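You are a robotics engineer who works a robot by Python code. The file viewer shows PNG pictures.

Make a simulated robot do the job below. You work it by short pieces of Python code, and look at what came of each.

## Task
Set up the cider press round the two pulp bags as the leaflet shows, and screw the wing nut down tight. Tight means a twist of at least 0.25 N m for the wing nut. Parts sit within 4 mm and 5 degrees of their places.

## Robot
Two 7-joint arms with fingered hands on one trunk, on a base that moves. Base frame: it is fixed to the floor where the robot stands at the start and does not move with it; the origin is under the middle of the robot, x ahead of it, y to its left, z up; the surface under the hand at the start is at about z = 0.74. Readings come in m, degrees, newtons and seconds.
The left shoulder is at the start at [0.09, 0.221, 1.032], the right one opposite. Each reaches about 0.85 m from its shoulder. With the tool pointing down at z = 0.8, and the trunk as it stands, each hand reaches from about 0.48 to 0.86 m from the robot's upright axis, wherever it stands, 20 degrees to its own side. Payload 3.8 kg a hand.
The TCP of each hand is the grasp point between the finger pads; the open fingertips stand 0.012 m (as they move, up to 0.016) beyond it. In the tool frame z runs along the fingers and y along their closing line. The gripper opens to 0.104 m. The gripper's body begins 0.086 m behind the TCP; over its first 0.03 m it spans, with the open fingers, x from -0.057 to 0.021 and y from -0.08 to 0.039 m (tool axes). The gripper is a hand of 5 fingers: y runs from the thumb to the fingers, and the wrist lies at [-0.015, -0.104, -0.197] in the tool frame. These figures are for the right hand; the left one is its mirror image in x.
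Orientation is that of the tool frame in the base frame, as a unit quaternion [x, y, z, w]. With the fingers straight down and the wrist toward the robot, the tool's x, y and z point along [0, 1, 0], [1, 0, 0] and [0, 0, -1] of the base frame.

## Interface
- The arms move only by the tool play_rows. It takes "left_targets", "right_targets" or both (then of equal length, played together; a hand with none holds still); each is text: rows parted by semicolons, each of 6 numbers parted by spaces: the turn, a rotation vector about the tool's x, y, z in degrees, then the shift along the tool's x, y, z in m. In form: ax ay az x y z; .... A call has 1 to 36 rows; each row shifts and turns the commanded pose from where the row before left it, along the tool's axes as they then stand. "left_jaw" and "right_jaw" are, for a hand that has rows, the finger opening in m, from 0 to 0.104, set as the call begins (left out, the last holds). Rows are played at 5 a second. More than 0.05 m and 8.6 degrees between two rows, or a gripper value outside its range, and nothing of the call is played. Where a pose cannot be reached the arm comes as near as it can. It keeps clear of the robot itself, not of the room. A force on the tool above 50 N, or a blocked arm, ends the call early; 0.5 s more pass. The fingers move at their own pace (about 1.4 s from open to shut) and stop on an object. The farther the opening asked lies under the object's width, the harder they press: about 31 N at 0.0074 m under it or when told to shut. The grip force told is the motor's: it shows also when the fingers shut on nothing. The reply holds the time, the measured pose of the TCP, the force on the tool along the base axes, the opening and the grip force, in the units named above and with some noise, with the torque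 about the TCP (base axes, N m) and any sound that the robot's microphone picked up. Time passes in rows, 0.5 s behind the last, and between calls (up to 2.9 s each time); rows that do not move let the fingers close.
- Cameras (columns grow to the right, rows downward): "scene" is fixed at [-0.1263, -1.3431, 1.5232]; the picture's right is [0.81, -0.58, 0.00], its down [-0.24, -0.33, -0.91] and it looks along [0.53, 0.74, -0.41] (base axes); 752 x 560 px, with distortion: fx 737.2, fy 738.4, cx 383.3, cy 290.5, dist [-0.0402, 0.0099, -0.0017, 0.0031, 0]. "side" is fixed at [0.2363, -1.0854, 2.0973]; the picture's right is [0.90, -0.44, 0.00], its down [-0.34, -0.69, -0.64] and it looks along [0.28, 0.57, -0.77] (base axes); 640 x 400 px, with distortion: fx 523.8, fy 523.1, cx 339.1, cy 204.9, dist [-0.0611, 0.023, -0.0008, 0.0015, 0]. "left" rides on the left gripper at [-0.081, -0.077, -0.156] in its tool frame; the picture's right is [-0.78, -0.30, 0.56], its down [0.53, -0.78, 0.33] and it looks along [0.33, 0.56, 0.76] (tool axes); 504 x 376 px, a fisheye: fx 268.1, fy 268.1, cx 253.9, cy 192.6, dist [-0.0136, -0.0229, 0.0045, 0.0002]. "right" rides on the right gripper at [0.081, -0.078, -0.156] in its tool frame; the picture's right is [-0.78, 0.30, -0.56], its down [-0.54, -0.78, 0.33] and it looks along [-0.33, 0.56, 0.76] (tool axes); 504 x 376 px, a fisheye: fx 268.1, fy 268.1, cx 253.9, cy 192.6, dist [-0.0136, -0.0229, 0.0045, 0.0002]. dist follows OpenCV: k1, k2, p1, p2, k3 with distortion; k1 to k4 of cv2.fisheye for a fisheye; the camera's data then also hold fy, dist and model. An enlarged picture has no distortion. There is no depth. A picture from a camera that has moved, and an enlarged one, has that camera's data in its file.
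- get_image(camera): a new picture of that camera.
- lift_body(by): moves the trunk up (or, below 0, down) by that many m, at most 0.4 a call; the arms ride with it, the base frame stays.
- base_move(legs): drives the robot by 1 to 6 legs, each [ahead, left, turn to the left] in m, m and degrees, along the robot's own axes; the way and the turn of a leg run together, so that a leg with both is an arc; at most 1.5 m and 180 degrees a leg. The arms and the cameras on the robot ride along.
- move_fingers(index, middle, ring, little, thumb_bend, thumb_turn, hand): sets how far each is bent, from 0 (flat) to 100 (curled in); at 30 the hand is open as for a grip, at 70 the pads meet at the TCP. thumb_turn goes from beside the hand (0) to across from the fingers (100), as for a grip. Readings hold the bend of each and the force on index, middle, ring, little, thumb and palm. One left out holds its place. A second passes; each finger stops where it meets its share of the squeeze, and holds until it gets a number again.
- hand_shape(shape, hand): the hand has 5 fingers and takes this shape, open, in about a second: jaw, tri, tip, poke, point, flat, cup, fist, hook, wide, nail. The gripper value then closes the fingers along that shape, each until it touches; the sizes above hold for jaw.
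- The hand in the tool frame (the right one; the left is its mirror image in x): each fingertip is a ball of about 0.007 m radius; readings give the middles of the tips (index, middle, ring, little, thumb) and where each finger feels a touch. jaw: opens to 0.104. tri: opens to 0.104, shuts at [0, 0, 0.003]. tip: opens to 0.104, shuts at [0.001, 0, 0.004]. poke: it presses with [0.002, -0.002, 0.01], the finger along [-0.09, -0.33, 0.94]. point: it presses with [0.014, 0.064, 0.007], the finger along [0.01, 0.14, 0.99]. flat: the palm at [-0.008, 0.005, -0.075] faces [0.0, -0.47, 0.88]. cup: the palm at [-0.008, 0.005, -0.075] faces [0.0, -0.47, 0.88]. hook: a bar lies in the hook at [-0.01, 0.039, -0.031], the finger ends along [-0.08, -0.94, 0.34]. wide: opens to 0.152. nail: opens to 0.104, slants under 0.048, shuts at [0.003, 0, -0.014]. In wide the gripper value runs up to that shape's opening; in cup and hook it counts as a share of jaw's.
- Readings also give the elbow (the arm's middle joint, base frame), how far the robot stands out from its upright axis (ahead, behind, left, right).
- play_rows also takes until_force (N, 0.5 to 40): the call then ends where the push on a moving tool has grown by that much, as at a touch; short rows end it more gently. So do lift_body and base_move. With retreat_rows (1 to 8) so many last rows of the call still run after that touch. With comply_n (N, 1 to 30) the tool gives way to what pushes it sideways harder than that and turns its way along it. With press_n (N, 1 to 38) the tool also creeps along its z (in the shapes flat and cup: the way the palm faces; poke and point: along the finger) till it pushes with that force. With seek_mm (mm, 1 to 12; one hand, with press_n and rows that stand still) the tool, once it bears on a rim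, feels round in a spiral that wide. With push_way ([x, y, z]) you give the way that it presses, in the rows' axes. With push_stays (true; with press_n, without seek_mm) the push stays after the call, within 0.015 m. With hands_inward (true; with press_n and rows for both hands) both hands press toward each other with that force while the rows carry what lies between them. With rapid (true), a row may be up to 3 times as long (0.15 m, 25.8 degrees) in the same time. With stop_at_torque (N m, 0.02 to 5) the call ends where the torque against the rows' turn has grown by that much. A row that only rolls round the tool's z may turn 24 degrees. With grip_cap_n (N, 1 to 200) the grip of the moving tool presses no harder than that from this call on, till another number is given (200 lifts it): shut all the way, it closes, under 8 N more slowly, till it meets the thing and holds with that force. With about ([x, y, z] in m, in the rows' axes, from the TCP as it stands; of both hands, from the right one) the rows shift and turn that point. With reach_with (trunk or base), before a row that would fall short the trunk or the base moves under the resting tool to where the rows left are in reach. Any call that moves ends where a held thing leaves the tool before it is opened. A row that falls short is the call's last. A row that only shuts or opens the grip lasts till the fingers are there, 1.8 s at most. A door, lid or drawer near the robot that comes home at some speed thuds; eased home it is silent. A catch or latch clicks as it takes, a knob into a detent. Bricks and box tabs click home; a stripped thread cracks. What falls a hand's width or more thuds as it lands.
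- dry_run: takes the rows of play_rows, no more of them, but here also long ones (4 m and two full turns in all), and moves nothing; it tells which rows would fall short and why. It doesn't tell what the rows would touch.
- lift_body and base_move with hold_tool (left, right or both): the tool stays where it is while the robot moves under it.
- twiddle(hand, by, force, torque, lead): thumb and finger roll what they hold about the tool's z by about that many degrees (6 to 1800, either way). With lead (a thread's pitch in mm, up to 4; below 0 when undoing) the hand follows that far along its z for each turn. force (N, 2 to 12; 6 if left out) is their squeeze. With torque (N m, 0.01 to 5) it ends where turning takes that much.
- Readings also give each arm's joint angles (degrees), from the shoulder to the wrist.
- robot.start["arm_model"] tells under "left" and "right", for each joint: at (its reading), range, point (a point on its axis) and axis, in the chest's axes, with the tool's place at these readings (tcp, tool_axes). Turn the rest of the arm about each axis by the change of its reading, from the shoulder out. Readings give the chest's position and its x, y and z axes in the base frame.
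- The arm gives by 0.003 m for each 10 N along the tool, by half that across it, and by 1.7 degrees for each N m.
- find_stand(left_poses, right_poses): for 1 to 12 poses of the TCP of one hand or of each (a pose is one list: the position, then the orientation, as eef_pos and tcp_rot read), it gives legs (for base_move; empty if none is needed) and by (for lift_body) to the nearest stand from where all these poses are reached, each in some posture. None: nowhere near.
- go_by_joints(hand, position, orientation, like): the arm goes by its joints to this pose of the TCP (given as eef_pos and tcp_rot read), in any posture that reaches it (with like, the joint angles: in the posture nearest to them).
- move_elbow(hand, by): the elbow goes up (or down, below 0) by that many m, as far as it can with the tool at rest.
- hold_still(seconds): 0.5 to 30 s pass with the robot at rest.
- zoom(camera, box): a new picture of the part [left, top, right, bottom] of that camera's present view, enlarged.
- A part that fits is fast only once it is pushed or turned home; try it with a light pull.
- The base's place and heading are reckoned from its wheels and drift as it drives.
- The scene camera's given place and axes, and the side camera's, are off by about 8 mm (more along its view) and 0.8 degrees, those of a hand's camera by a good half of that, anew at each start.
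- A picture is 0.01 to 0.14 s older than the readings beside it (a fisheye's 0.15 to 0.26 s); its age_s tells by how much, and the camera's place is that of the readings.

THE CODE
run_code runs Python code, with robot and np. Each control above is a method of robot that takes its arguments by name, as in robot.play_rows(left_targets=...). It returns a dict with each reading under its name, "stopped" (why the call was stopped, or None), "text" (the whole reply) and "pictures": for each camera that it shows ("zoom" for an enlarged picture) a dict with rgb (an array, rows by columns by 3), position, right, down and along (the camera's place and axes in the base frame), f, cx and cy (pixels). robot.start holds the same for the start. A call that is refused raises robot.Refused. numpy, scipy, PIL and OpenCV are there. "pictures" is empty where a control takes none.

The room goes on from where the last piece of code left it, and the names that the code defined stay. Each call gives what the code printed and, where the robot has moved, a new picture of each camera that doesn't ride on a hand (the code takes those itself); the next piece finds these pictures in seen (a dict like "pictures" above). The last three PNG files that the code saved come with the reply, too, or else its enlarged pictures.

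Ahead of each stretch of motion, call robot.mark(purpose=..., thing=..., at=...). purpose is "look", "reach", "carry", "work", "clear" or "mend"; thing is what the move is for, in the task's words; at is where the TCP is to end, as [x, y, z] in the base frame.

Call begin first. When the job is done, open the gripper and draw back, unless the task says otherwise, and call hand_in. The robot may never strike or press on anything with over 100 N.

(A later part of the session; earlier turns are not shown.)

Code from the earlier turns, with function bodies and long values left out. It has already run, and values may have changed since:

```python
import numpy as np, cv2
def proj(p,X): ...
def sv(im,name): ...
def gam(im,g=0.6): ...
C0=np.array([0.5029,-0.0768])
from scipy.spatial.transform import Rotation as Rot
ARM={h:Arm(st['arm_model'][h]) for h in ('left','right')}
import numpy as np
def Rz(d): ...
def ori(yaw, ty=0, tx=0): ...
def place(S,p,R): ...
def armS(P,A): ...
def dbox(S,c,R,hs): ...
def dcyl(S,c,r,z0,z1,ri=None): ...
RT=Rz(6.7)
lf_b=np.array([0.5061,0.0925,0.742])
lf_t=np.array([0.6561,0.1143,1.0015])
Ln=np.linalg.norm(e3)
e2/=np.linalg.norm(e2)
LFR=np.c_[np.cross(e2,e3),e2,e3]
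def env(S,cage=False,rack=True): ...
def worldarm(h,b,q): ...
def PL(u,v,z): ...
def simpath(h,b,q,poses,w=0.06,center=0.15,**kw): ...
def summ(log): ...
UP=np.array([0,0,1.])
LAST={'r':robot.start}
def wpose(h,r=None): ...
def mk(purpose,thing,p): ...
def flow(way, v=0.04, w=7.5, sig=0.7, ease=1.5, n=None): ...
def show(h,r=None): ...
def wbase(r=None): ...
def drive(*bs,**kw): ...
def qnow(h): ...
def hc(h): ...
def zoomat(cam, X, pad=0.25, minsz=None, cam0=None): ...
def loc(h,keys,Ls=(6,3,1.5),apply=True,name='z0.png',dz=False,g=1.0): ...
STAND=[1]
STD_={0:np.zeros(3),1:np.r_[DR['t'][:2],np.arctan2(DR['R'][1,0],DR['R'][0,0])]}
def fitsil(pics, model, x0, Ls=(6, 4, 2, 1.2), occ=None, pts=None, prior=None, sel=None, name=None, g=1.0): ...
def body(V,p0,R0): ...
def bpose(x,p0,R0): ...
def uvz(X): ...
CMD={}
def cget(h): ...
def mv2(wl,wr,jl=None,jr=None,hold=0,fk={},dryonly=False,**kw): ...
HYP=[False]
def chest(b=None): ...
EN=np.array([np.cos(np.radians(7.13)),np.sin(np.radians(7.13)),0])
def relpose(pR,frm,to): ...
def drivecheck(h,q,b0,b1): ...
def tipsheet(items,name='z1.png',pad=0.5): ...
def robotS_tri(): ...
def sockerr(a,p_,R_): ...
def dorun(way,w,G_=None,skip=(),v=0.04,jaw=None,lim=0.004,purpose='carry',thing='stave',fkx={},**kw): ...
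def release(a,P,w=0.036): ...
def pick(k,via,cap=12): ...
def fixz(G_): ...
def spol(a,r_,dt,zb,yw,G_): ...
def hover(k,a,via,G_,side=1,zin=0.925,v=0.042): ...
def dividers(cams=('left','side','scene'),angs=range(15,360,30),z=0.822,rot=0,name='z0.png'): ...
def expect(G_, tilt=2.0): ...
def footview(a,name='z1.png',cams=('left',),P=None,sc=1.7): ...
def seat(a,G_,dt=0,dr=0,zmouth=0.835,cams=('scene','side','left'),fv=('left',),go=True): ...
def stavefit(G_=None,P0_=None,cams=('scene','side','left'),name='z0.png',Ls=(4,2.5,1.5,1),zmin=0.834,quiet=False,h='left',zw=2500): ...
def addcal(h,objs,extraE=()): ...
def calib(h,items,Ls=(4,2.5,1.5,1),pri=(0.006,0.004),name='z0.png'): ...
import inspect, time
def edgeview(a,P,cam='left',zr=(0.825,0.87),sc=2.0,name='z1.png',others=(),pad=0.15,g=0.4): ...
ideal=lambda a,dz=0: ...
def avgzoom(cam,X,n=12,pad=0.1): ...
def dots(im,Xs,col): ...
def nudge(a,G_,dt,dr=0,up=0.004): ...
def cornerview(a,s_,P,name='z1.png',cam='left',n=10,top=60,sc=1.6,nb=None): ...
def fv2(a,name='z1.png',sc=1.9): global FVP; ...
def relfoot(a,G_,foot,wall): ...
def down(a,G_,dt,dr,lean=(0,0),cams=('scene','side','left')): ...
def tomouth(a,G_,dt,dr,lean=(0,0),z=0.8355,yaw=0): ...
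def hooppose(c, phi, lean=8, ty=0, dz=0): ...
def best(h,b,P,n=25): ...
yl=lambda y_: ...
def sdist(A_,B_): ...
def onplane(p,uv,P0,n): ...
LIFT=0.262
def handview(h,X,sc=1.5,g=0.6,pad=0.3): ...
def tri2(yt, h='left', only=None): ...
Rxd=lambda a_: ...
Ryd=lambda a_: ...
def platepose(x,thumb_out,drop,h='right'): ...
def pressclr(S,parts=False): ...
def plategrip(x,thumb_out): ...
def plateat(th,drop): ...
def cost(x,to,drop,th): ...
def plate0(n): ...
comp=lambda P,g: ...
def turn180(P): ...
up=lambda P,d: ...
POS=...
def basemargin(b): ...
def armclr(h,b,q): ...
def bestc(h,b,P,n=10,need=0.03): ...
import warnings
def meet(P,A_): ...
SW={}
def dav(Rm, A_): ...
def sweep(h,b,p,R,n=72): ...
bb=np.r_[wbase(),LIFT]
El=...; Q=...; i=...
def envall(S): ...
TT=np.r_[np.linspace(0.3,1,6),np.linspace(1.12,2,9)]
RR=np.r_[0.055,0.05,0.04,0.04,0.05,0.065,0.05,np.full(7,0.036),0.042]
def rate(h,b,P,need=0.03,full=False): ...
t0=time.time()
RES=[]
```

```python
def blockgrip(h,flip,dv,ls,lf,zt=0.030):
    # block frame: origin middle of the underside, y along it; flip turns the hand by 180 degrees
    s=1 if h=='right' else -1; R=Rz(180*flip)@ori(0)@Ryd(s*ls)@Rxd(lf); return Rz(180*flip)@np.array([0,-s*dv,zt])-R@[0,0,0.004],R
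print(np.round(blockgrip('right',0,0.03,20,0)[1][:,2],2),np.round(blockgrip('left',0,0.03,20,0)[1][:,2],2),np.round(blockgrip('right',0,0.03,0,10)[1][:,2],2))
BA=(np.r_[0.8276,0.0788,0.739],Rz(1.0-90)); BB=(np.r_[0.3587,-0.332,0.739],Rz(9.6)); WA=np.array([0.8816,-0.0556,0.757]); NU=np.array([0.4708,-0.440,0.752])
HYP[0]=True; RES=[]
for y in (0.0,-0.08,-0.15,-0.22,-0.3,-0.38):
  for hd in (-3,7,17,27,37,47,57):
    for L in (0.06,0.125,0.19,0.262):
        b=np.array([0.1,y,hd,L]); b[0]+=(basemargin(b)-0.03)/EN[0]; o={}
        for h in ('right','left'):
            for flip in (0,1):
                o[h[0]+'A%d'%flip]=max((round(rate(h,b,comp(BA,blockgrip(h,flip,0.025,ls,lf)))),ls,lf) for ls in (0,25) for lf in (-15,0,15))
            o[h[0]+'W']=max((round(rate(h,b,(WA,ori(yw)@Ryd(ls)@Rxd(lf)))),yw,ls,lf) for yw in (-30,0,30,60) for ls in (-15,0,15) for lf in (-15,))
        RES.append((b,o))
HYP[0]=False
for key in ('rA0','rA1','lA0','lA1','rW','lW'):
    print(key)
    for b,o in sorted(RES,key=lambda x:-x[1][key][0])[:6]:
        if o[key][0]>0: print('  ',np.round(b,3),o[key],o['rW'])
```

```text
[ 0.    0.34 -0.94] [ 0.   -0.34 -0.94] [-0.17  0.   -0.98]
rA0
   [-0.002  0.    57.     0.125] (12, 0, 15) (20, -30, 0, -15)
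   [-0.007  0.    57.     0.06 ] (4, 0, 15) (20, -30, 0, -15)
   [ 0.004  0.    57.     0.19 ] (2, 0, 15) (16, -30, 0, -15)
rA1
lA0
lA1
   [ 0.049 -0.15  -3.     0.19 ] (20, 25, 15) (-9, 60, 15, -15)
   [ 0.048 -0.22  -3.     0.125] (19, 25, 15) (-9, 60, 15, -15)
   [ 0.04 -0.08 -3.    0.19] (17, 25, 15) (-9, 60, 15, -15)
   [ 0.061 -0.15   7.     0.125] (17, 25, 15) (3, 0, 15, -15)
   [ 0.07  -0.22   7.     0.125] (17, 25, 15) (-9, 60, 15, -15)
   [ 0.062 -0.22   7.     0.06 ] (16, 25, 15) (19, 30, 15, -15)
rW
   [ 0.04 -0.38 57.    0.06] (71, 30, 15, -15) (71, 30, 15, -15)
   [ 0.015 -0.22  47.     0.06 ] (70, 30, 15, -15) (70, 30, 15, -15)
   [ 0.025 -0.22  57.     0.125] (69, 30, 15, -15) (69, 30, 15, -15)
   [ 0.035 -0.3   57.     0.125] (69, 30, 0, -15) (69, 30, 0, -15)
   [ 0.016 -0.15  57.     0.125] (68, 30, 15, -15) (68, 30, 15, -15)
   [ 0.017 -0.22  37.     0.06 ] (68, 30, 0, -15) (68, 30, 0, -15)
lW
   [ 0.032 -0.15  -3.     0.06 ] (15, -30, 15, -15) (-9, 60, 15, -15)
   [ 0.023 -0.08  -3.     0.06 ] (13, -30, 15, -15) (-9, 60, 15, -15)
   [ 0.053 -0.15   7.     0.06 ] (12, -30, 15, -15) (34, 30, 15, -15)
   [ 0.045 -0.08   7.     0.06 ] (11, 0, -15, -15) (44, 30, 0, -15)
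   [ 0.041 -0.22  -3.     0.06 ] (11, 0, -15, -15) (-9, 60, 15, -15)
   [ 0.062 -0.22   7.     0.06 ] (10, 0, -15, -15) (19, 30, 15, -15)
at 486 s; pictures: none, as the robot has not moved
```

```python
def blockat(u,turn=0): return PL(u,0,0.953),Rz(6.7+turn)
def handclr(h,P,yt=0.03):
    S=place(tri2(yt,h),*P); return envall(S[S[:,2]>0.80]).min()
OPT=[(dv,ls,lf) for dv,ls in ((0.03,0),(0.022,22),(-0.035,-35),(-0.035,-45)) for lf in (-15,0,15)]
for h in ('right','left'):
    for dv,ls,lf in OPT:
        c=[min(pressclr(place(tri2(0.027,h),*comp(blockat(u),blockgrip(h,0,dv,ls,lf)))).values()) for u in (-0.031,0.031)]
        print(h,dv,ls,lf,np.round(np.array(c)*1e3,1),[round(handclr(h,comp(BA,blockgrip(h,fl,dv,ls,lf))),3) for fl in (0,1)])
HYP[0]=True; RES=[]
for y in (-0.08,-0.15,-0.22,-0.3,-0.38):
  for hd in (-13,-3,7,17,27,37,47,57):
    for L in (0.125,0.19,0.262):
        b=np.array([0.1,y,hd,L]); b[0]+=(basemargin(b)-0.03)/EN[0]
        for h in ('right','left'):
            for flip in (0,1):
                for dv,ls,lf in OPT:
                    P=comp(BA,blockgrip(h,flip,dv,ls,lf)); s_=rate(h,b,P)
                    if s_>10 and handclr(h,P)>0.015: RES.append((round(s_),h,flip,dv,ls,lf,np.round(b,3).tolist(),round(rate(h,b,up(P,0.12)))))
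HYP[0]=False
for h in ('right','left'):
    for x in sorted([x for x in RES if x[1]==h],key=lambda x:-x[0])[:14]: print(x)
```

```text
right 0.03 0 -15 [2.  8.6] [np.float64(0.02), np.float64(0.023)]
right 0.03 0 0 [-0.3  2.1] [np.float64(0.022), np.float64(0.022)]
right 0.03 0 15 [ 2.4 -6.9] [np.float64(0.022), np.float64(0.02)]
right 0.022 22 -15 [-0.7  2.5] [np.float64(0.021), np.float64(-0.008)]
right 0.022 22 0 [-3.5 -0.2] [np.float64(0.02), np.float64(-0.026)]
right 0.022 22 15 [-5.5 -6.5] [np.float64(0.018), np.float64(-0.039)]
right -0.035 -35 -15 [-1.5  1.6] [np.float64(-0.111), np.float64(-0.02)]
right -0.035 -35 0 [ 4.  -1.1] [np.float64(-0.123), np.float64(0.002)]
right -0.035 -35 15 [ 6.6 -5.1] [np.float64(-0.127), np.float64(0.02)]
right -0.035 -45 -15 [-2.5  0. ] [np.float64(-0.12), np.float64(-0.032)]
right -0.035 -45 0 [ 2.6 -3.5] [np.float64(-0.136), np.float64(-0.029)]
right -0.035 -45 15 [ 6.6 -6.9] [np.float64(-0.143), np.float64(-0.012)]
left 0.03 0 -15 [2.  8.6] [np.float64(0.015), np.float64(0.023)]
left 0.03 0 0 [-0.3  2.1] [np.float64(0.019), np.float64(0.022)]
left 0.03 0 15 [ 2.4 -6.9] [np.float64(0.022), np.float64(0.022)]
left 0.022 22 -15 [-0.7  2.5] [np.float64(-0.039), np.float64(0.021)]
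left 0.022 22 0 [-3.5 -0.2] [np.float64(-0.046), np.float64(0.02)]
left 0.022 22 15 [-5.5 -6.5] [np.float64(-0.048), np.float64(0.022)]
left -0.035 -35 -15 [-1.5  1.6] [np.float64(0.02), np.float64(-0.085)]
left -0.035 -35 0 [ 4.  -1.1] [np.float64(0.017), np.float64(-0.105)]
left -0.035 -35 15 [ 6.6 -5.1] [np.float64(-0.003), np.float64(-0.12)]
left -0.035 -45 -15 [-2.5  0. ] [np.float64(0.013), np.float64(-0.095)]
left -0.035 -45 0 [ 2.6 -3.5] [np.float64(0.006), np.float64(-0.119)]
left -0.035 -45 15 [ 6.6 -6.9] [np.float64(-0.019), np.float64(-0.135)]
(12, 'right', 1, -0.035, -35, 15, [0.014, -0.08, 57.0, 0.19], 43)
(22, 'left', 1, 0.022, 22, 15, [0.049, -0.15, -3.0, 0.19], 38)
(22, 'left', 1, 0.022, 22, 15, [0.041, -0.22, -13.0, 0.19], 39)
(20, 'left', 1, 0.022, 22, 15, [0.04, -0.08, -3.0, 0.19], 37)
(20, 'left', 1, 0.022, 22, 15, [0.048, -0.22, -3.0, 0.125], 34)
(19, 'left', 1, 0.022, 22, 15, [0.033, -0.15, -13.0, 0.19], 37)
(18, 'left', 1, 0.022, 22, 15, [0.061, -0.15, 7.0, 0.125], 35)
(17, 'left', 1, 0.022, 22, 15, [0.033, -0.22, -13.0, 0.125], 33)
(16, 'left', 1, 0.022, 22, 15, [0.052, -0.08, 7.0, 0.125], 23)
(16, 'left', 1, 0.022, 22, 15, [0.04, -0.15, -3.0, 0.125], 32)
(16, 'left', 1, 0.022, 22, 15, [0.07, -0.22, 7.0, 0.125], 37)
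(15, 'left', 1, 0.022, 22, 15, [0.042, -0.15, -13.0, 0.262], 42)
(15, 'left', 1, 0.022, 22, 15, [0.057, -0.22, -3.0, 0.19], 40)
(13, 'left', 1, 0.022, 22, 15, [0.024, -0.08, -13.0, 0.19], 36)
(13, 'left', 1, 0.022, 22, 15, [0.051, -0.22, -13.0, 0.262], 44)
at 486 s; pictures: none, as the robot has not moved
```

```python
gA=blockgrip('left',1,0.035,22,12); gA0=blockgrip('left',0,0.035,22,12)
def task_rates(b):
    o={}
    o['hoop']=min(rate(h,b,P_) for z in (0.99,1.11) for h,P_ in zip(('left','right'),hooppose(np.r_[C0,z],b[2])))
    o['P1']=min(rate('right',b,POS[k_]) for k_ in ('P1',)); o['P2']=rate('right',b,POS['P2'])
    o['p-']=min(rate('right',b,POS[k_]) for k_ in ('p-','p-hi')); o['p+']=min(rate('right',b,POS[k_]) for k_ in ('p+','p+hi'))
    o['A']=rate('left',b,comp(BA,gA)); o['a']=min(rate('left',b,up(comp(blockat(-0.031),gA0),d_)) for d_ in (0,0.06))
    o['B']=max(rate('right',b,comp(BB,blockgrip('right',0,0.033,0,lf))) for lf in (0,)); o['b']=min(rate('right',b,up(comp(blockat(0.031),blockgrip('right',0,0.033,0,0)),d_)) for d_ in (0,0.06))
    o['W']=max(rate('right',b,(WA,ori(yw)@Ryd(ls)@Rxd(-15))) for yw in (0,30) for ls in (0,15)); o['w']=min(rate('right',b,(np.r_[C0,z_],ori(10)@Rxd(-15))) for z_ in (1.01,1.085))
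    o['N']=rate('right',b,(NU,ori(-30)))
    return o
HYP[0]=True; RES=[]; Ls_=(0.04,0.09,0.14,0.19,0.262,0.33)
for y in (-0.14,-0.18,-0.22,-0.26):
  for hd in (3,7,11,15,20):
    b=np.array([0.1,y,hd,0.07]); b[0]+=(basemargin(b)-0.028)/EN[0]
    T_=[task_rates(np.r_[b[:3],L]) for L in Ls_]; o={k_:(round(max(t[k_] for t in T_)),Ls_[int(np.argmax([t[k_] for t in T_]))]) for k_ in T_[0]}
    RES.append((min(v_[0] for v_ in o.values()),b,o,T_))
HYP[0]=False; RES.sort(key=lambda x:-x[0])
for s_,b,o,T_ in RES[:8]: print(s_,np.round(b,3),o)
for L,t in zip(Ls_,RES[0][3]): print(L,{k_:round(v_) for k_,v_ in t.items()})
```

```text
19 [ 0.046 -0.14   3.     0.07 ] {'hoop': (45, 0.33), 'P1': (28, 0.04), 'P2': (25, 0.04), 'p-': (37, 0.33), 'p+': (27, 0.262), 'A': (19, 0.09), 'a': (19, 0.04), 'B': (19, 0.33), 'b': (37, 0.33), 'W': (27, 0.04), 'w': (24, 0.33), 'N': (39, 0.33)}
18 [ 0.051 -0.18   3.     0.07 ] {'hoop': (46, 0.33), 'P1': (30, 0.04), 'P2': (30, 0.09), 'p-': (32, 0.262), 'p+': (21, 0.33), 'A': (20, 0.09), 'a': (20, 0.04), 'B': (18, 0.33), 'b': (41, 0.33), 'W': (18, 0.04), 'w': (30, 0.33), 'N': (38, 0.33)}
17 [ 0.055 -0.14   7.     0.07 ] {'hoop': (43, 0.33), 'P1': (33, 0.09), 'P2': (30, 0.09), 'p-': (42, 0.33), 'p+': (31, 0.33), 'A': (18, 0.09), 'a': (20, 0.33), 'B': (17, 0.33), 'b': (32, 0.33), 'W': (40, 0.04), 'w': (20, 0.33), 'N': (35, 0.33)}
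16 [ 0.047 -0.14  11.     0.07 ] {'hoop': (45, 0.33), 'P1': (33, 0.09), 'P2': (30, 0.09), 'p-': (41, 0.33), 'p+': (31, 0.33), 'A': (18, 0.04), 'a': (25, 0.33), 'B': (16, 0.33), 'b': (30, 0.33), 'W': (47, 0.04), 'w': (18, 0.33), 'N': (34, 0.33)}
16 [ 0.06 -0.18  7.    0.07] {'hoop': (44, 0.33), 'P1': (34, 0.09), 'P2': (33, 0.09), 'p-': (38, 0.262), 'p+': (25, 0.262), 'A': (20, 0.09), 'a': (21, 0.04), 'B': (16, 0.33), 'b': (37, 0.33), 'W': (34, 0.04), 'w': (25, 0.33), 'N': (34, 0.33)}
16 [ 0.065 -0.22   7.     0.07 ] {'hoop': (45, 0.33), 'P1': (35, 0.04), 'P2': (36, 0.14), 'p-': (32, 0.262), 'p+': (19, 0.262), 'A': (18, 0.04), 'a': (20, 0.04), 'B': (16, 0.33), 'b': (38, 0.262), 'W': (26, 0.04), 'w': (32, 0.33), 'N': (33, 0.33)}
15 [ 0.052 -0.18  11.     0.07 ] {'hoop': (46, 0.33), 'P1': (36, 0.09), 'P2': (34, 0.14), 'p-': (42, 0.33), 'p+': (29, 0.33), 'A': (18, 0.04), 'a': (24, 0.33), 'B': (15, 0.33), 'b': (35, 0.33), 'W': (41, 0.04), 'w': (24, 0.33), 'N': (33, 0.33)}
15 [ 0.057 -0.22  11.     0.07 ] {'hoop': (47, 0.33), 'P1': (37, 0.09), 'P2': (37, 0.14), 'p-': (37, 0.262), 'p+': (23, 0.262), 'A': (16, 0.04), 'a': (23, 0.33), 'B': (15, 0.33), 'b': (38, 0.33), 'W': (34, 0.04), 'w': (30, 0.33), 'N': (32, 0.33)}
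0.04 {'hoop': 18, 'P1': 28, 'P2': 25, 'p-': 10, 'p+': -9, 'A': 12, 'a': 19, 'B': -9, 'b': 13, 'W': 27, 'w': 11, 'N': -9}
0.09 {'hoop': 25, 'P1': -9, 'P2': 24, 'p-': 19, 'p+': 6, 'A': 19, 'a': 15, 'B': -9, 'b': 19, 'W': -7, 'w': 19, 'N': -9}
0.14 {'hoop': 32, 'P1': -9, 'P2': -9, 'p-': 27, 'p+': 16, 'A': 18, 'a': 12, 'B': -9, 'b': 28, 'W': -9, 'w': 20, 'N': 1}
0.19 {'hoop': 36, 'P1': -9, 'P2': -9, 'p-': 33, 'p+': 23, 'A': -5, 'a': 12, 'B': -9, 'b': 31, 'W': -9, 'w': 19, 'N': 9}
0.262 {'hoop': 41, 'P1': -9, 'P2': -9, 'p-': 37, 'p+': 27, 'A': -9, 'a': 15, 'B': 5, 'b': 34, 'W': -9, 'w': 21, 'N': 24}
0.33 {'hoop': 45, 'P1': -9, 'P2': -9, 'p-': 37, 'p+': 27, 'A': -9, 'a': 19, 'B': 19, 'b': 37, 'W': -9, 'w': 24, 'N': 39}
at 486 s; pictures: none, as the robot has not moved
```

```python
HYP[0]=True
for b3 in [(0.05,-0.30,30),(0.045,-0.24,24),(0.062,-0.19,7),(0.05,-0.16,0),(0.0,-0.16,7)]:
    for L in (0.06,0.125,0.19,0.262):
        b=np.r_[b3,L]; t=task_rates(b)
        t['B']=max((round(rate('right',b,comp(BB,blockgrip('right',0,0.033,ls,lf)))),ls,lf) for lf in (0,12) for ls in (0,22))
        t['lB']=max((round(rate('left',b,comp(BB,blockgrip('left',0,0.033,ls,lf)))),ls,lf) for lf in (-12,0,12) for ls in (0,22))
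        t['N']=max((round(rate('right',b,(NU,ori(yw)@Rxd(lf)))),yw,lf) for yw in (-42,48,138) for lf in (0,15))
        print(b,'m%.3f'%basemargin(b),{k_:(round(v_) if np.isscalar(v_) else v_) for k_,v_ in t.items()})
HYP[0]=False
```

```text
[ 0.05 -0.3  30.    0.06] m0.012 {'hoop': 21, 'P1': 38, 'P2': 36, 'p-': 14, 'p+': 1, 'A': -9, 'a': 27, 'B': (-9, 22, 12), 'b': 8, 'W': 56, 'w': 4, 'N': (10, 138, 0), 'lB': (16, 0, 12)}
[ 0.05  -0.3   30.     0.125] m0.019 {'hoop': 30, 'P1': 42, 'P2': 40, 'p-': 24, 'p+': 12, 'A': -9, 'a': 38, 'B': (-9, 22, 12), 'b': 19, 'W': 36, 'w': 15, 'N': (18, 138, 0), 'lB': (18, 0, 12)}
[ 0.05 -0.3  30.    0.19] m0.028 {'hoop': 38, 'P1': 36, 'P2': 45, 'p-': 34, 'p+': 22, 'A': -9, 'a': 38, 'B': (-9, 22, 12), 'b': 25, 'W': -9, 'w': 22, 'N': (27, 138, 0), 'lB': (22, 0, 12)}
[ 0.05  -0.3   30.     0.262] m0.037 {'hoop': 44, 'P1': -9, 'P2': 29, 'p-': 39, 'p+': 27, 'A': -9, 'a': 43, 'B': (0, 22, 12), 'b': 32, 'W': -9, 'w': 28, 'N': (41, 138, 0), 'lB': (32, 0, -12)}
[ 0.045 -0.24  24.     0.06 ] m0.017 {'hoop': 22, 'P1': 37, 'P2': 32, 'p-': 14, 'p+': 1, 'A': -9, 'a': 26, 'B': (-9, 22, 12), 'b': 8, 'W': 55, 'w': 6, 'N': (17, 138, 0), 'lB': (13, 22, 12)}
[ 0.045 -0.24  24.     0.125] m0.025 {'hoop': 31, 'P1': 42, 'P2': 38, 'p-': 24, 'p+': 11, 'A': -9, 'a': 31, 'B': (-9, 22, 12), 'b': 19, 'W': 35, 'w': 15, 'N': (24, 138, 0), 'lB': (16, 22, 12)}
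[ 0.045 -0.24  24.     0.19 ] m0.033 {'hoop': 37, 'P1': 24, 'P2': 42, 'p-': 33, 'p+': 21, 'A': -9, 'a': 30, 'B': (-9, 22, 12), 'b': 27, 'W': -9, 'w': 20, 'N': (33, 138, 0), 'lB': (23, 22, 12)}
[ 0.045 -0.24  24.     0.262] m0.043 {'hoop': 42, 'P1': -9, 'P2': -9, 'p-': 39, 'p+': 28, 'A': -9, 'a': 34, 'B': (3, 22, 12), 'b': 31, 'W': -9, 'w': 23, 'N': (46, 138, 0), 'lB': (35, 22, 12)}
[ 0.062 -0.19   7.     0.06 ] m0.026 {'hoop': 21, 'P1': 34, 'P2': 32, 'p-': 13, 'p+': 2, 'A': 18, 'a': 18, 'B': (-9, 22, 12), 'b': 12, 'W': 28, 'w': 12, 'N': (24, 138, 0), 'lB': (13, 0, 12)}
[ 0.062 -0.19   7.     0.125] m0.034 {'hoop': 29, 'P1': -9, 'P2': 34, 'p-': 25, 'p+': 13, 'A': 14, 'a': 12, 'B': (-9, 22, 12), 'b': 24, 'W': -9, 'w': 21, 'N': (33, 138, 0), 'lB': (13, 22, -12)}
[ 0.062 -0.19   7.     0.19 ] m0.044 {'hoop': 34, 'P1': -9, 'P2': -9, 'p-': 34, 'p+': 21, 'A': -9, 'a': 11, 'B': (-9, 22, 12), 'b': 31, 'W': -9, 'w': 22, 'N': (36, 138, 0), 'lB': (21, 22, -12)}
[ 0.062 -0.19   7.     0.262] m0.054 {'hoop': 39, 'P1': -9, 'P2': -9, 'p-': 37, 'p+': 24, 'A': -9, 'a': 14, 'B': (10, 22, 12), 'b': 34, 'W': -9, 'w': 24, 'N': (44, 138, 15), 'lB': (33, 22, -12)}
[ 0.05 -0.16  0.    0.06] m0.019 {'hoop': 22, 'P1': -9, 'P2': 27, 'p-': 14, 'p+': 1, 'A': 13, 'a': 16, 'B': (-9, 22, 12), 'b': 15, 'W': -3, 'w': 15, 'N': (30, 138, 0), 'lB': (15, 0, 12)}
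[ 0.05  -0.16   0.     0.125] m0.027 {'hoop': 28, 'P1': -9, 'P2': -9, 'p-': 25, 'p+': 14, 'A': 21, 'a': 10, 'B': (-9, 22, 12), 'b': 27, 'W': -9, 'w': 23, 'N': (31, 138, 15), 'lB': (16, 22, -12)}
[ 0.05 -0.16  0.    0.19] m0.036 {'hoop': 35, 'P1': -9, 'P2': -9, 'p-': 30, 'p+': 21, 'A': 8, 'a': 8, 'B': (2, 22, 12), 'b': 34, 'W': -9, 'w': 24, 'N': (37, 138, 15), 'lB': (24, 22, -12)}
[ 0.05  -0.16   0.     0.262] m0.046 {'hoop': 41, 'P1': -9, 'P2': -9, 'p-': 31, 'p+': 21, 'A': -9, 'a': 11, 'B': (16, 22, 12), 'b': 38, 'W': -9, 'w': 26, 'N': (42, 138, 15), 'lB': (33, 22, 0)}
[ 0.   -0.16  7.    0.06] m0.084 {'hoop': 21, 'P1': -9, 'P2': -9, 'p-': 13, 'p+': 1, 'A': -1, 'a': 25, 'B': (-9, 22, 12), 'b': 15, 'W': -9, 'w': 15, 'N': (29, 138, 15), 'lB': (20, 22, 12)}
[ 0.    -0.16   7.     0.125] m0.092 {'hoop': 30, 'P1': -9, 'P2': -9, 'p-': 25, 'p+': 13, 'A': -9, 'a': 25, 'B': (-9, 22, 12), 'b': 26, 'W': -9, 'w': 25, 'N': (34, 138, 15), 'lB': (24, 22, 12)}
[ 0.   -0.16  7.    0.19] m0.101 {'hoop': 39, 'P1': -9, 'P2': -9, 'p-': 32, 'p+': 22, 'A': -9, 'a': 24, 'B': (7, 22, 12), 'b': 36, 'W': -9, 'w': 26, 'N': (39, 138, 15), 'lB': (31, 22, 12)}
[ 0.    -0.16   7.     0.262] m0.112 {'hoop': 44, 'P1': -9, 'P2': -9, 'p-': 34, 'p+': 26, 'A': -9, 'a': 28, 'B': (20, 22, 12), 'b': 40, 'W': -9, 'w': 29, 'N': (45, 48, 15), 'lB': (33, 22, 12)}
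at 486 s; pictures: none, as the robot has not moved
```

```python
bB=np.array([0.05,-0.305,28.0]); bnow=wbase()
(pl_,Rl_),(pr_,Rr_)=cget('left'),cget('right'); mid=(pl_+pr_)/2
tgt=relpose((np.r_[C0,1.112],np.eye(3)),bB,bnow)[0]; d=tgt-mid; print(np.round(d,3))
W_=lambda p,R: [(p+[0,0,0.08],R),(p+d*[0.6,0.6,0.7],R),(p+d,R)]
t=mv2(W_(pl_,Rl_),W_(pr_,Rr_),dryonly=True,fk=dict(v=0.03))
lg=simpath('left',np.r_[bnow,LIFT],qnow('left'),flow([cget('left')]+W_(pl_,Rl_),v=0.03),rack=False,cage=True); print(summ(lg))
drivecheck('left',lg[-1][4],np.r_[bnow,LIFT],np.r_[bB,LIFT])
if 'every row' in t:
    mk('carry','hoop',np.r_[C0,0.99]+Rz(28)@[0,0.093,0]); r=mv2(W_(pl_,Rl_),W_(pr_,Rr_),fk=dict(v=0.03)); print(r['left_elbow'])
```

```text
[-0.078 -0.002  0.316]
13 ['every row is in reach', 'left fingertips at the last pose, as now bent (base frame): [[0.586, -0.475, 1.11], [0.604, -0.474, 1.112], [0.62, -0.451, 1.179], [0.632, -0.449, 1.184], [0.595, -0.452, 1.11]]']
err 0.000 marg 18 clear cage 0.057 @5/13 end [ 72.  29. -34.  86.  95. -97. -40.]
{'spindle': 0.036, 'base': 0.192, 'leaflet': 0.22, 'rack': 0.153, 'wall': 0.326, 'table': 0.283}
left t=489.0 stop: None p [ 0.5935 -0.4688  1.112 ] yaw -90.1 z [ 0.002 -0.133 -0.991] F [-0.2, 3.7, -3.4] M [0.19, 0.02, 0.05] w 0.0073 g 16.1 [10.2, 5.1, 0.0, 0.0, 16.7, 0.0] q [69.0, 24.1, -27.5, 86.6, 88.9, -101.9, -39.3] 
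   >> left_touch: [[-0.01, 0.0078, -0.0028], [0.0091, 0.0103, -0.002], -, -, [-0.001, -0.0084, 0.0032]]
   >> right_touch: [[0.0092, 0.0098, -0.0027], [-0.0092, 0.0089, -0.0037], -, -, [0.0005, -0.0082, 0.0033]]
   >> left joints allow a turn about the tool's z of: [70.0, -230.0]
   >> right joints allow a turn about the tool's z of: [230.0, -110.0]
   >> stops so far: 2
right t=489.0 stop: None p [ 0.5885 -0.6566  1.1093] yaw 90.0 z [-0.002  0.134 -0.991] F [0.5, -3.5, -3.1] M [-0.24, 0.04, -0.11] w 0.0066 g 15.8 [11.3, 4.3, 0.0, 0.1, 17.5, 0.1] q [67.5, 27.7, -26.3, 88.2, 91.2, -102.5, -40.2] 
   >> left_touch: [[-0.01, 0.0078, -0.0028], [0.0091, 0.0103, -0.002], -, -, [-0.001, -0.0084, 0.0032]]
   >> right_touch: [[0.0092, 0.0098, -0.0027], [-0.0092, 0.0089, -0.0037], -, -, [0.0005, -0.0082, 0.0033]]
   >> left joints allow a turn about the tool's z of: [70.0, -230.0]
   >> right joints allow a turn about the tool's z of: [230.0, -110.0]
   >> stops so far: 2
[0.3821, -0.219, 1.0848]
at 489 s; pictures: scene, side
```

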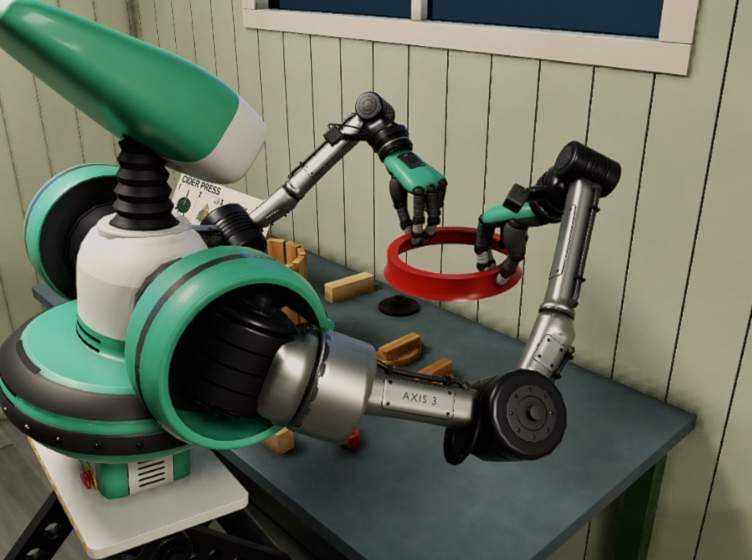

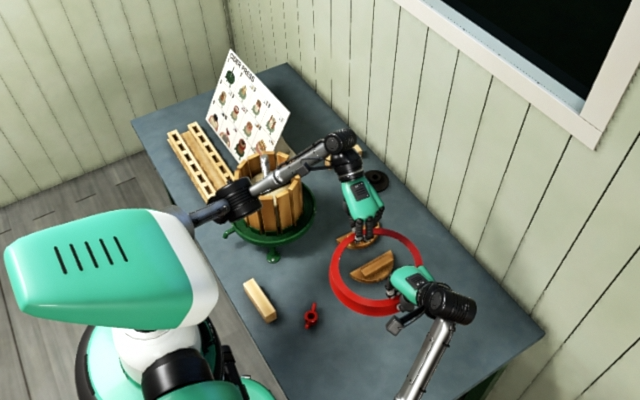

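```python
def arcposes(b0,b1,n=20):
    th=np.radians(b1[2]-b0[2]); D=(Rz(-b0[2])@np.r_[b1[:2]-b0[:2],0])[:2]
    V=lambda t_: np.eye(2) if abs(t_)<1e-6 else np.array([[np.sin(t_),np.cos(t_)-1],[1-np.cos(t_),np.sin(t_)]])/t_
    v=np.linalg.solve(V(th),D); return [np.r_[b0[:2]+(Rz(b0[2])@np.r_[V(th*t_)@v*t_,0])[:2],b0[2]+np.degrees(th*t_)] for t_ in np.linspace(0,1,n)]
def sweepcheck(b1,hs=('left','right'),dz=0):
    b0=wbase(); bb=np.r_[b0,LIFT]; o={}
    for h in hs:
        S=np.vstack([armS(*worldarm(h,bb,qnow(h))),place(tri2(0.02,h),*wpose(h))]); D=[]
        for bt in arcposes(b0,b1):
            Rr=Rz(bt[2]-b0[2]); S2=np.c_[(S[:,:3]-np.r_[b0[:2],0])@Rr.T+np.r_[bt[:2],dz],S[:,3]]; d_=env(S2,rack=False); d_['cage']=dcyl(S2,C0,0.108,0.8,0.985).min(); D.append(d_)
        o[h]={k_:round(float(min(d_[k_] for d_ in D)),3) for k_ in D[0]}
    o['base']=round(min(basemargin(np.r_[bt,LIFT]) for bt in arcposes(b0,b1)),3); print(o)
sweepcheck(bB); sweepcheck(bB,dz=0.05)
```

```text
{'left': {'spindle': 0.047, 'base': 0.18, 'leaflet': 0.226, 'wall': 0.328, 'table': 0.271, 'cage': 0.045}, 'right': {'spindle': 0.076, 'base': 0.264, 'leaflet': 0.282, 'wall': 0.303, 'table': 0.268, 'cage': 0.111}, 'base': np.float64(0.038)}
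{'left': {'spindle': 0.097, 'base': 0.23, 'leaflet': 0.256, 'wall': 0.328, 'table': 0.321, 'cage': 0.089}, 'right': {'spindle': 0.116, 'base': 0.313, 'leaflet': 0.306, 'wall': 0.303, 'table': 0.318, 'cage': 0.161}, 'base': np.float64(0.038)}
at 489 s; pictures: none, as the robot has not moved
```

```python
r=drive(tuple(bB)); print(r['stopped']); STD_[8]=STD_[7].copy(); STAND[0]=8
CMD['left']=CMD['right']=None; show('left'); show('right')
def ringV(rs_zs,n=72):
    an=np.linspace(0,2*np.pi,n,endpoint=False); return np.vstack([np.c_[r_*np.cos(an),r_*np.sin(an),np.full(n,z_)] for r_,z_ in rs_zs])
HV=ringV([(0.101,0),(0.1066,-0.031)])
mid=(wpose('left')[0]+wpose('right')[0])/2; print(mid)
X=np.vstack([HV+mid,HV+np.r_[C0,0.98]])
for i,c in enumerate(('scene','side')):
    p=zoomat(c,X,pad=0.05); im=cv2.resize(np.ascontiguousarray(gam(p['rgb'],0.7)),None,fx=1.6,fy=1.6,interpolation=cv2.INTER_CUBIC)
    for u in proj(p,HV+mid+[0,0,0.0045]): cv2.circle(im,(int(u[0]*1.6),int(u[1]*1.6)),1,(0,255,255),-1)
    sv(im,'z%d.png'%i)
```

```text
[[0.0274, 0.2515, 27.94]] None [ 0.0489 -0.2968 28.0636]
None
left t=491.0 stop: None p [0.4618 0.0101 1.1131] yaw -62.2 z [ 0.061 -0.114 -0.992] F [-1.4, 3.6, -2.2] M [0.21, 0.09, 0.06] w 0.0074 g 16.2 [10.3, 4.7, 0.0, 0.0, 16.9, 0.0] q [69.0, 24.0, -27.5, 86.4, 88.8, -101.9, -39.3] 
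   >> left_touch: [[-0.0107, 0.0081, -0.003], [0.0084, 0.0101, -0.0025], -, -, [0.0002, -0.0073, 0.0028]]
   >> right_touch: [[0.01, 0.0097, -0.0018], [-0.0088, 0.0086, -0.0044], -, -, [0.0012, -0.0091, 0.0031]]
   >> stops so far: 2
right t=491.0 stop: None p [ 0.5445 -0.1571  1.1083] yaw 117.6 z [-0.065  0.123 -0.99 ] F [2.4, -3.5, -2.9] M [-0.13, -0.06, -0.1] w 0.0056 g 16.7 [10.8, 3.5, 0.0, 0.0, 16.5, 0.1] q [67.5, 27.7, -26.2, 88.1, 91.2, -102.5, -40.2] 
   >> left_touch: [[-0.0107, 0.0081, -0.003], [0.0084, 0.0101, -0.0025], -, -, [0.0002, -0.0073, 0.0028]]
   >> right_touch: [[0.01, 0.0097, -0.0018], [-0.0088, 0.0086, -0.0044], -, -, [0.0012, -0.0091, 0.0031]]
   >> stops so far: 2
[ 0.5031 -0.0735  1.1107]
at 491 s; pictures: scene, side, z0.png, z1.png
```

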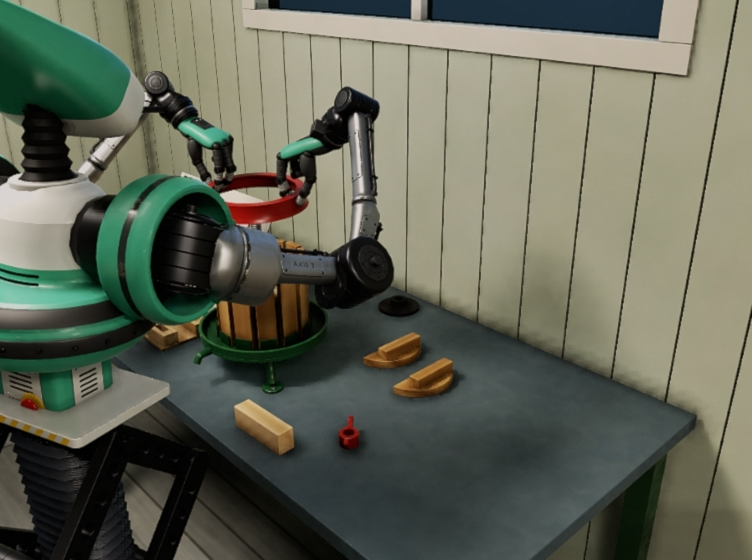

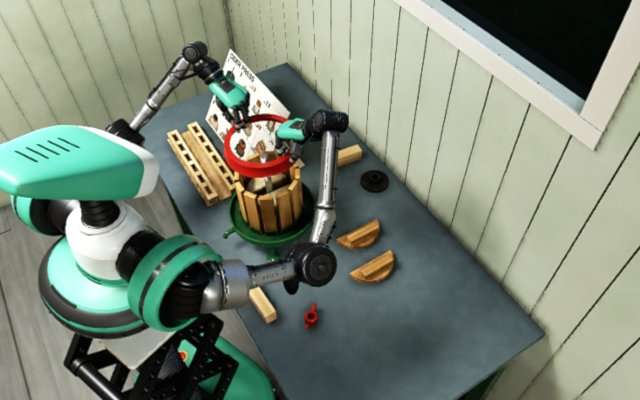

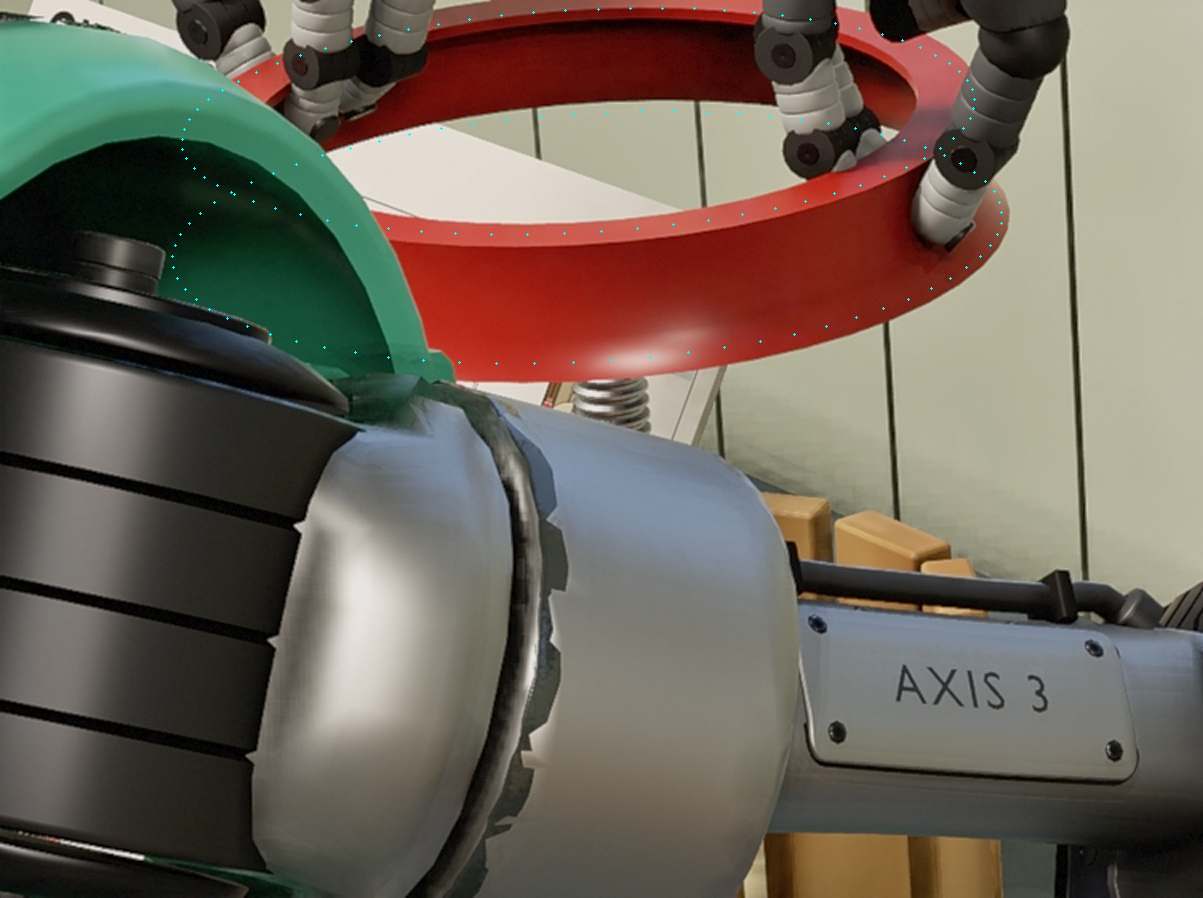

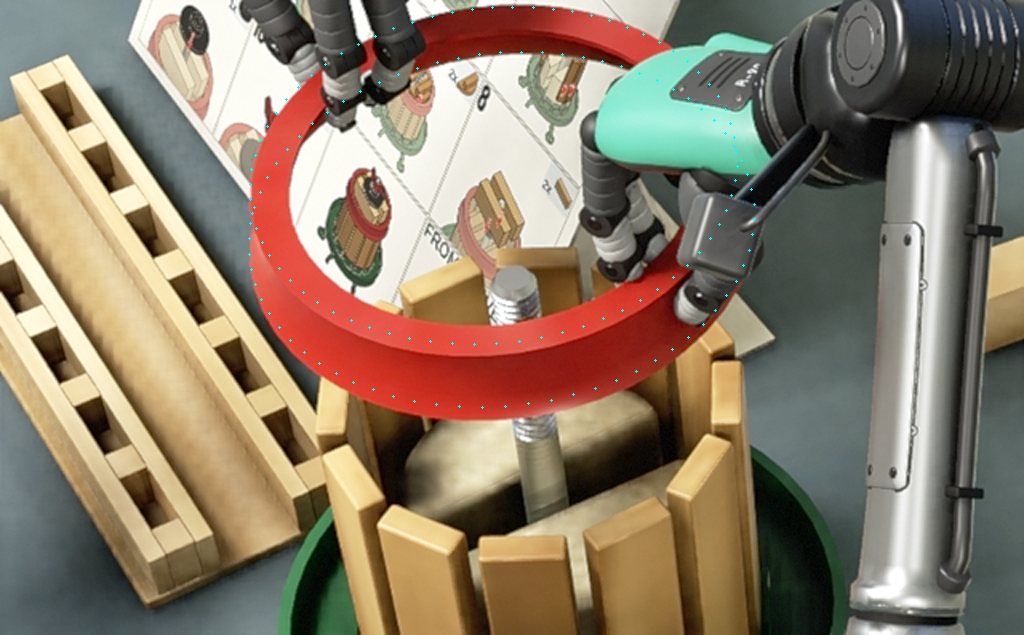

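```python
def robotS2():
    o=[]; bb=np.r_[wbase(),LIFT]; c,Rc=chest()
    for h in ('left','right'):
        T=np.array(LAST['r'][h+'_fingertips']); o+=[place(tri2(max(0.008,(T[0,1]+T[1,1])/4-T[4,1]/2),h),*wpose(h)),armS(*worldarm(h,bb,qnow(h))),np.r_[c+Rc@[0.04,0.2 if h=='left' else -0.2,0],0.115][None]]
    o.append(np.array([np.r_[c+Rc@[0,0,z_],r_] for z_,r_ in ((0,0.11),(-0.12,0.18),(0.2,0.1),(0.3,0.13))])); return np.vstack(o)
def hoopfit(p0,R0,name='z0.png',Ls=(12,8,5,3,1.5),cams=('scene','side')):
    X=HV@R0.T+p0; pics=[zoomat(c,X,pad=0.08) for c in cams]
    x,stat=fitsil(pics,body(HV,p0,R0),np.zeros(6),Ls=Ls,occ=robotS2(),name=name,g=0.8,prior=lambda x: np.r_[x[5]*1000,x[:3]*20]); p_,R_=bpose(x,p0,R0)
    print(stat,'hoop uvz',uvz(p_),'normal deg (u,v)',np.round(np.degrees(R_[:,2]@RT)[:2],2),'rel. hands',np.round((p_-(wpose('left')[0]+wpose('right')[0])/2)*1e3,1)); return p_,R_
HP_=hoopfit(mid+[0,0,0.004],np.eye(3))
TSa=tipsheet([('scene','right',[0,1,4]),('side','right',[0,1,4])],name='z1.png')
x1=loc('left',['sock','spin'],Ls=(10,6,3,1.5),apply=False,name=None); x2=loc('right',['P1','P2','washer','A','spin'],Ls=(15,8,4,2),apply=False,name='z2.png')
```

```text
[(85, 0.15), (114, 0.16)] hoop uvz [-0.0021 -0.0021  1.1172] normal deg (u,v) [-1.97 -2.14] rel. hands [-2.1 -5.7  6.5]
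scene right (561, 752, 3) [[335.0, 287.0], [378.0, 267.0], [420.0, 290.0]] px/mm 3.6531522990506025
side right (397, 640, 3) [[293.0, 204.0], [328.0, 180.0], [351.0, 218.0]] px/mm 2.6005797981224883
drift mm [-17.18  -2.81] deg 5.973 [] (107, 0.6390940202868388, 0.5233644859813084)
drift mm [ 6.02 -5.3 ] deg 0.693 [] (102, 0.2678024190460827, 0.5980392156862745)
at 491 s; pictures: z0.png, z1.png, z2.png
```

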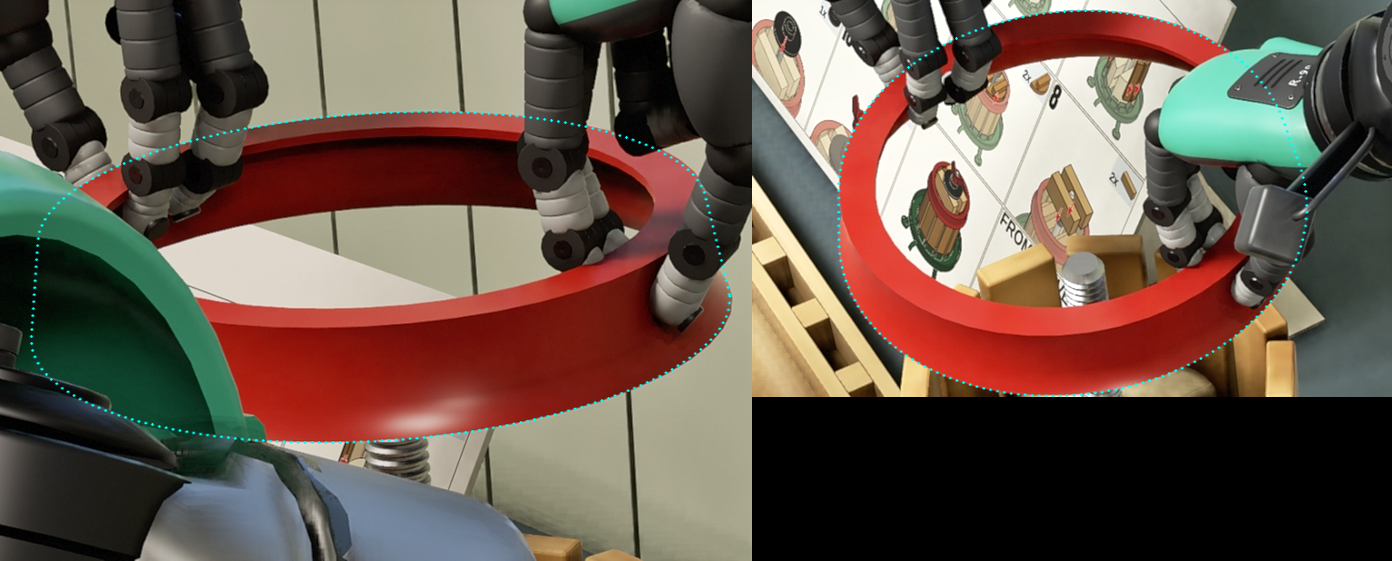

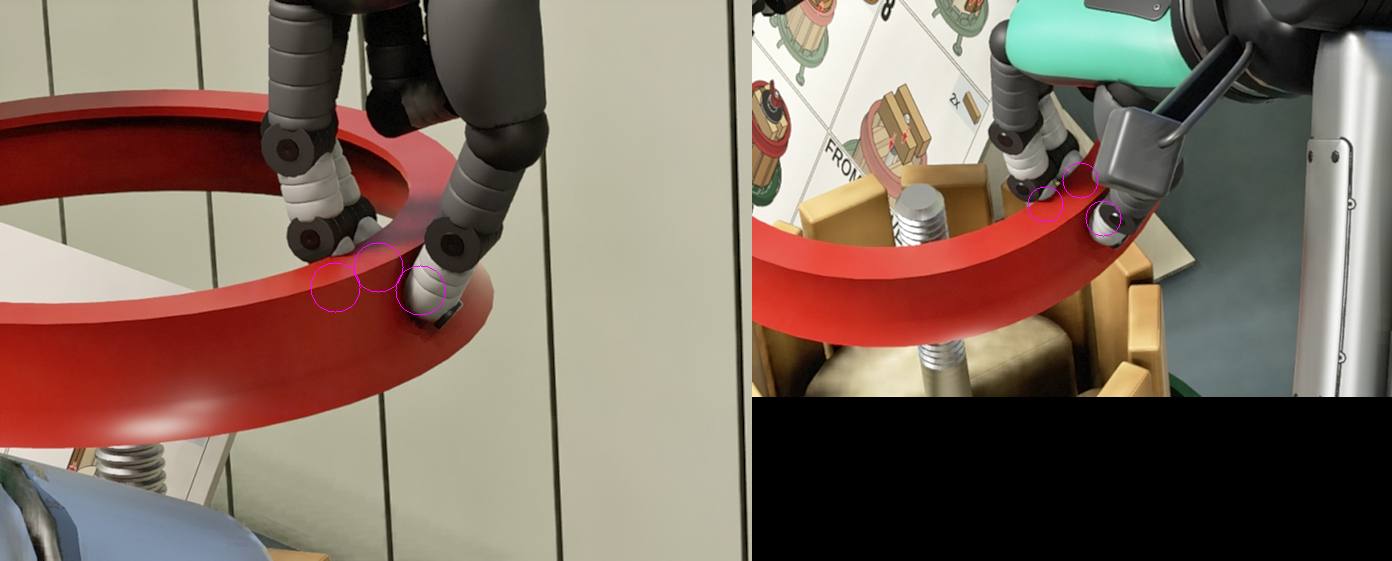

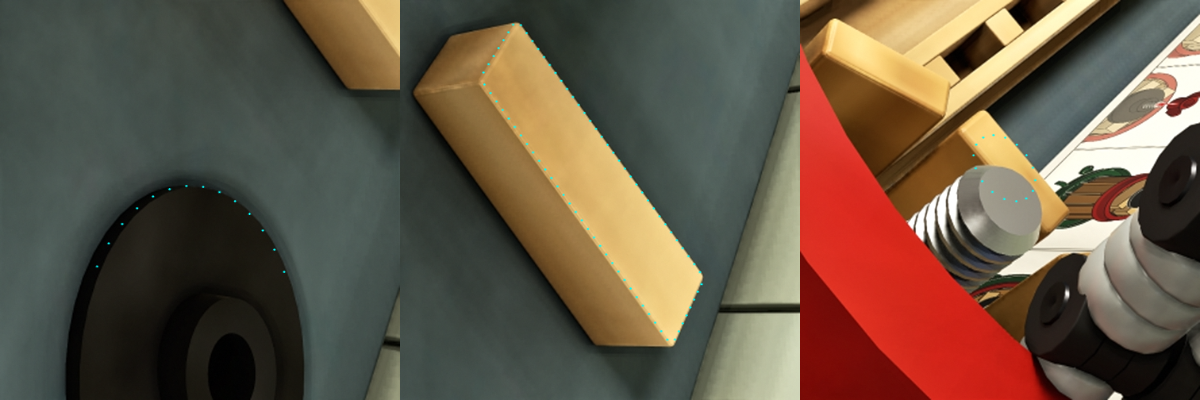

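```python
def hoopmove(Hp,zt,frac=1.0,**kw):
    p_,R_=Hp; dR=Rot.from_rotvec(frac*Rot.align_vectors([UP],[R_[:,2]])[0].as_rotvec()).as_matrix(); tg=np.r_[C0,zt]
    W=[[(tg+dR@(P_[0]-p_),dR@P_[1],kw.pop('vend',0.012) if False else 0.015)] for P_ in (cget('left'),cget('right'))]
    return W
W=hoopmove(HP_,1.022)
t=mv2(*W,dryonly=True,fk=dict(v=0.02,w=2))
if 'every row' in t:
    mk('carry','hoop',W[0][0][0]-0.03*UP); r=mv2(*W,fk=dict(v=0.02,w=2))
    HP_=hoopfit(np.r_[C0,1.022],np.eye(3),Ls=(8,5,3,1.5))
    ims=[]
    for h in ('left','right'): ims.append(cv2.resize(gam(hc(h)['rgb'],0.6),None,fx=1.9,fy=1.9,interpolation=cv2.INTER_CUBIC))
    sv(np.hstack(ims),'z1.png')
```

```text
9 ['every row is in reach', 'left fingertips at the last pose, as now bent (base frame): [[0.452, 0.005, 1.012], [0.468, 0.014, 1.014], [0.473, 0.044, 1.079], [0.483, 0.051, 1.083], [0.45, 0.029, 1.012]]']
left t=493.3 stop: None p [0.4626 0.015  1.0148] yaw -61.7 z [ 0.029 -0.148 -0.989] F [-0.2, 3.4, -3.8] M [0.21, 0.1, 0.0] w 0.0073 g 15.8 [10.8, 3.7, 0.1, 0.1, 16.5, 0.0] q [57.7, 25.6, -28.7, 86.6, 86.2, -95.9, -46.6] 
   >> left_touch: [[-0.0097, 0.0086, -0.0026], [0.0093, 0.0102, -0.0048], -, -, [-0.0003, -0.0082, 0.0025]]
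   >> right_touch: [[0.0102, 0.0096, -0.0032], [-0.0094, 0.0088, -0.0035], -, -, [0.0001, -0.0081, 0.0037]]
   >> left joints allow a turn about the tool's z of: [120.0, -220.0]
   >> right joints allow a turn about the tool's z of: [230.0, -120.0]
   >> stops so far: 2
right t=493.3 stop: None p [ 0.5461 -0.1528  1.0159] yaw 117.1 z [-0.091  0.08  -0.993] F [2.0, -2.9, -2.7] M [-0.2, -0.11, -0.07] w 0.0054 g 15.6 [10.9, 3.3, 0.0, 0.1, 16.9, 0.0] q [57.5, 29.0, -28.6, 88.7, 87.3, -97.3, -46.1] 
   >> left_touch: [[-0.0097, 0.0086, -0.0026], [0.0093, 0.0102, -0.0048], -, -, [-0.0003, -0.0082, 0.0025]]
   >> right_touch: [[0.0102, 0.0096, -0.0032], [-0.0094, 0.0088, -0.0035], -, -, [0.0001, -0.0081, 0.0037]]
   >> left joints allow a turn about the tool's z of: [120.0, -220.0]
   >> right joints allow a turn about the tool's z of: [230.0, -120.0]
   >> stops so far: 2
[(29, 0.55), (125, 0.14)] hoop uvz [-0.      0.0028  1.0212] normal deg (u,v) [-0.92 -0.22] rel. hands [-1.8 -5.1  5.9]
at 493 s; pictures: scene, side, z0.png, z1.png
```

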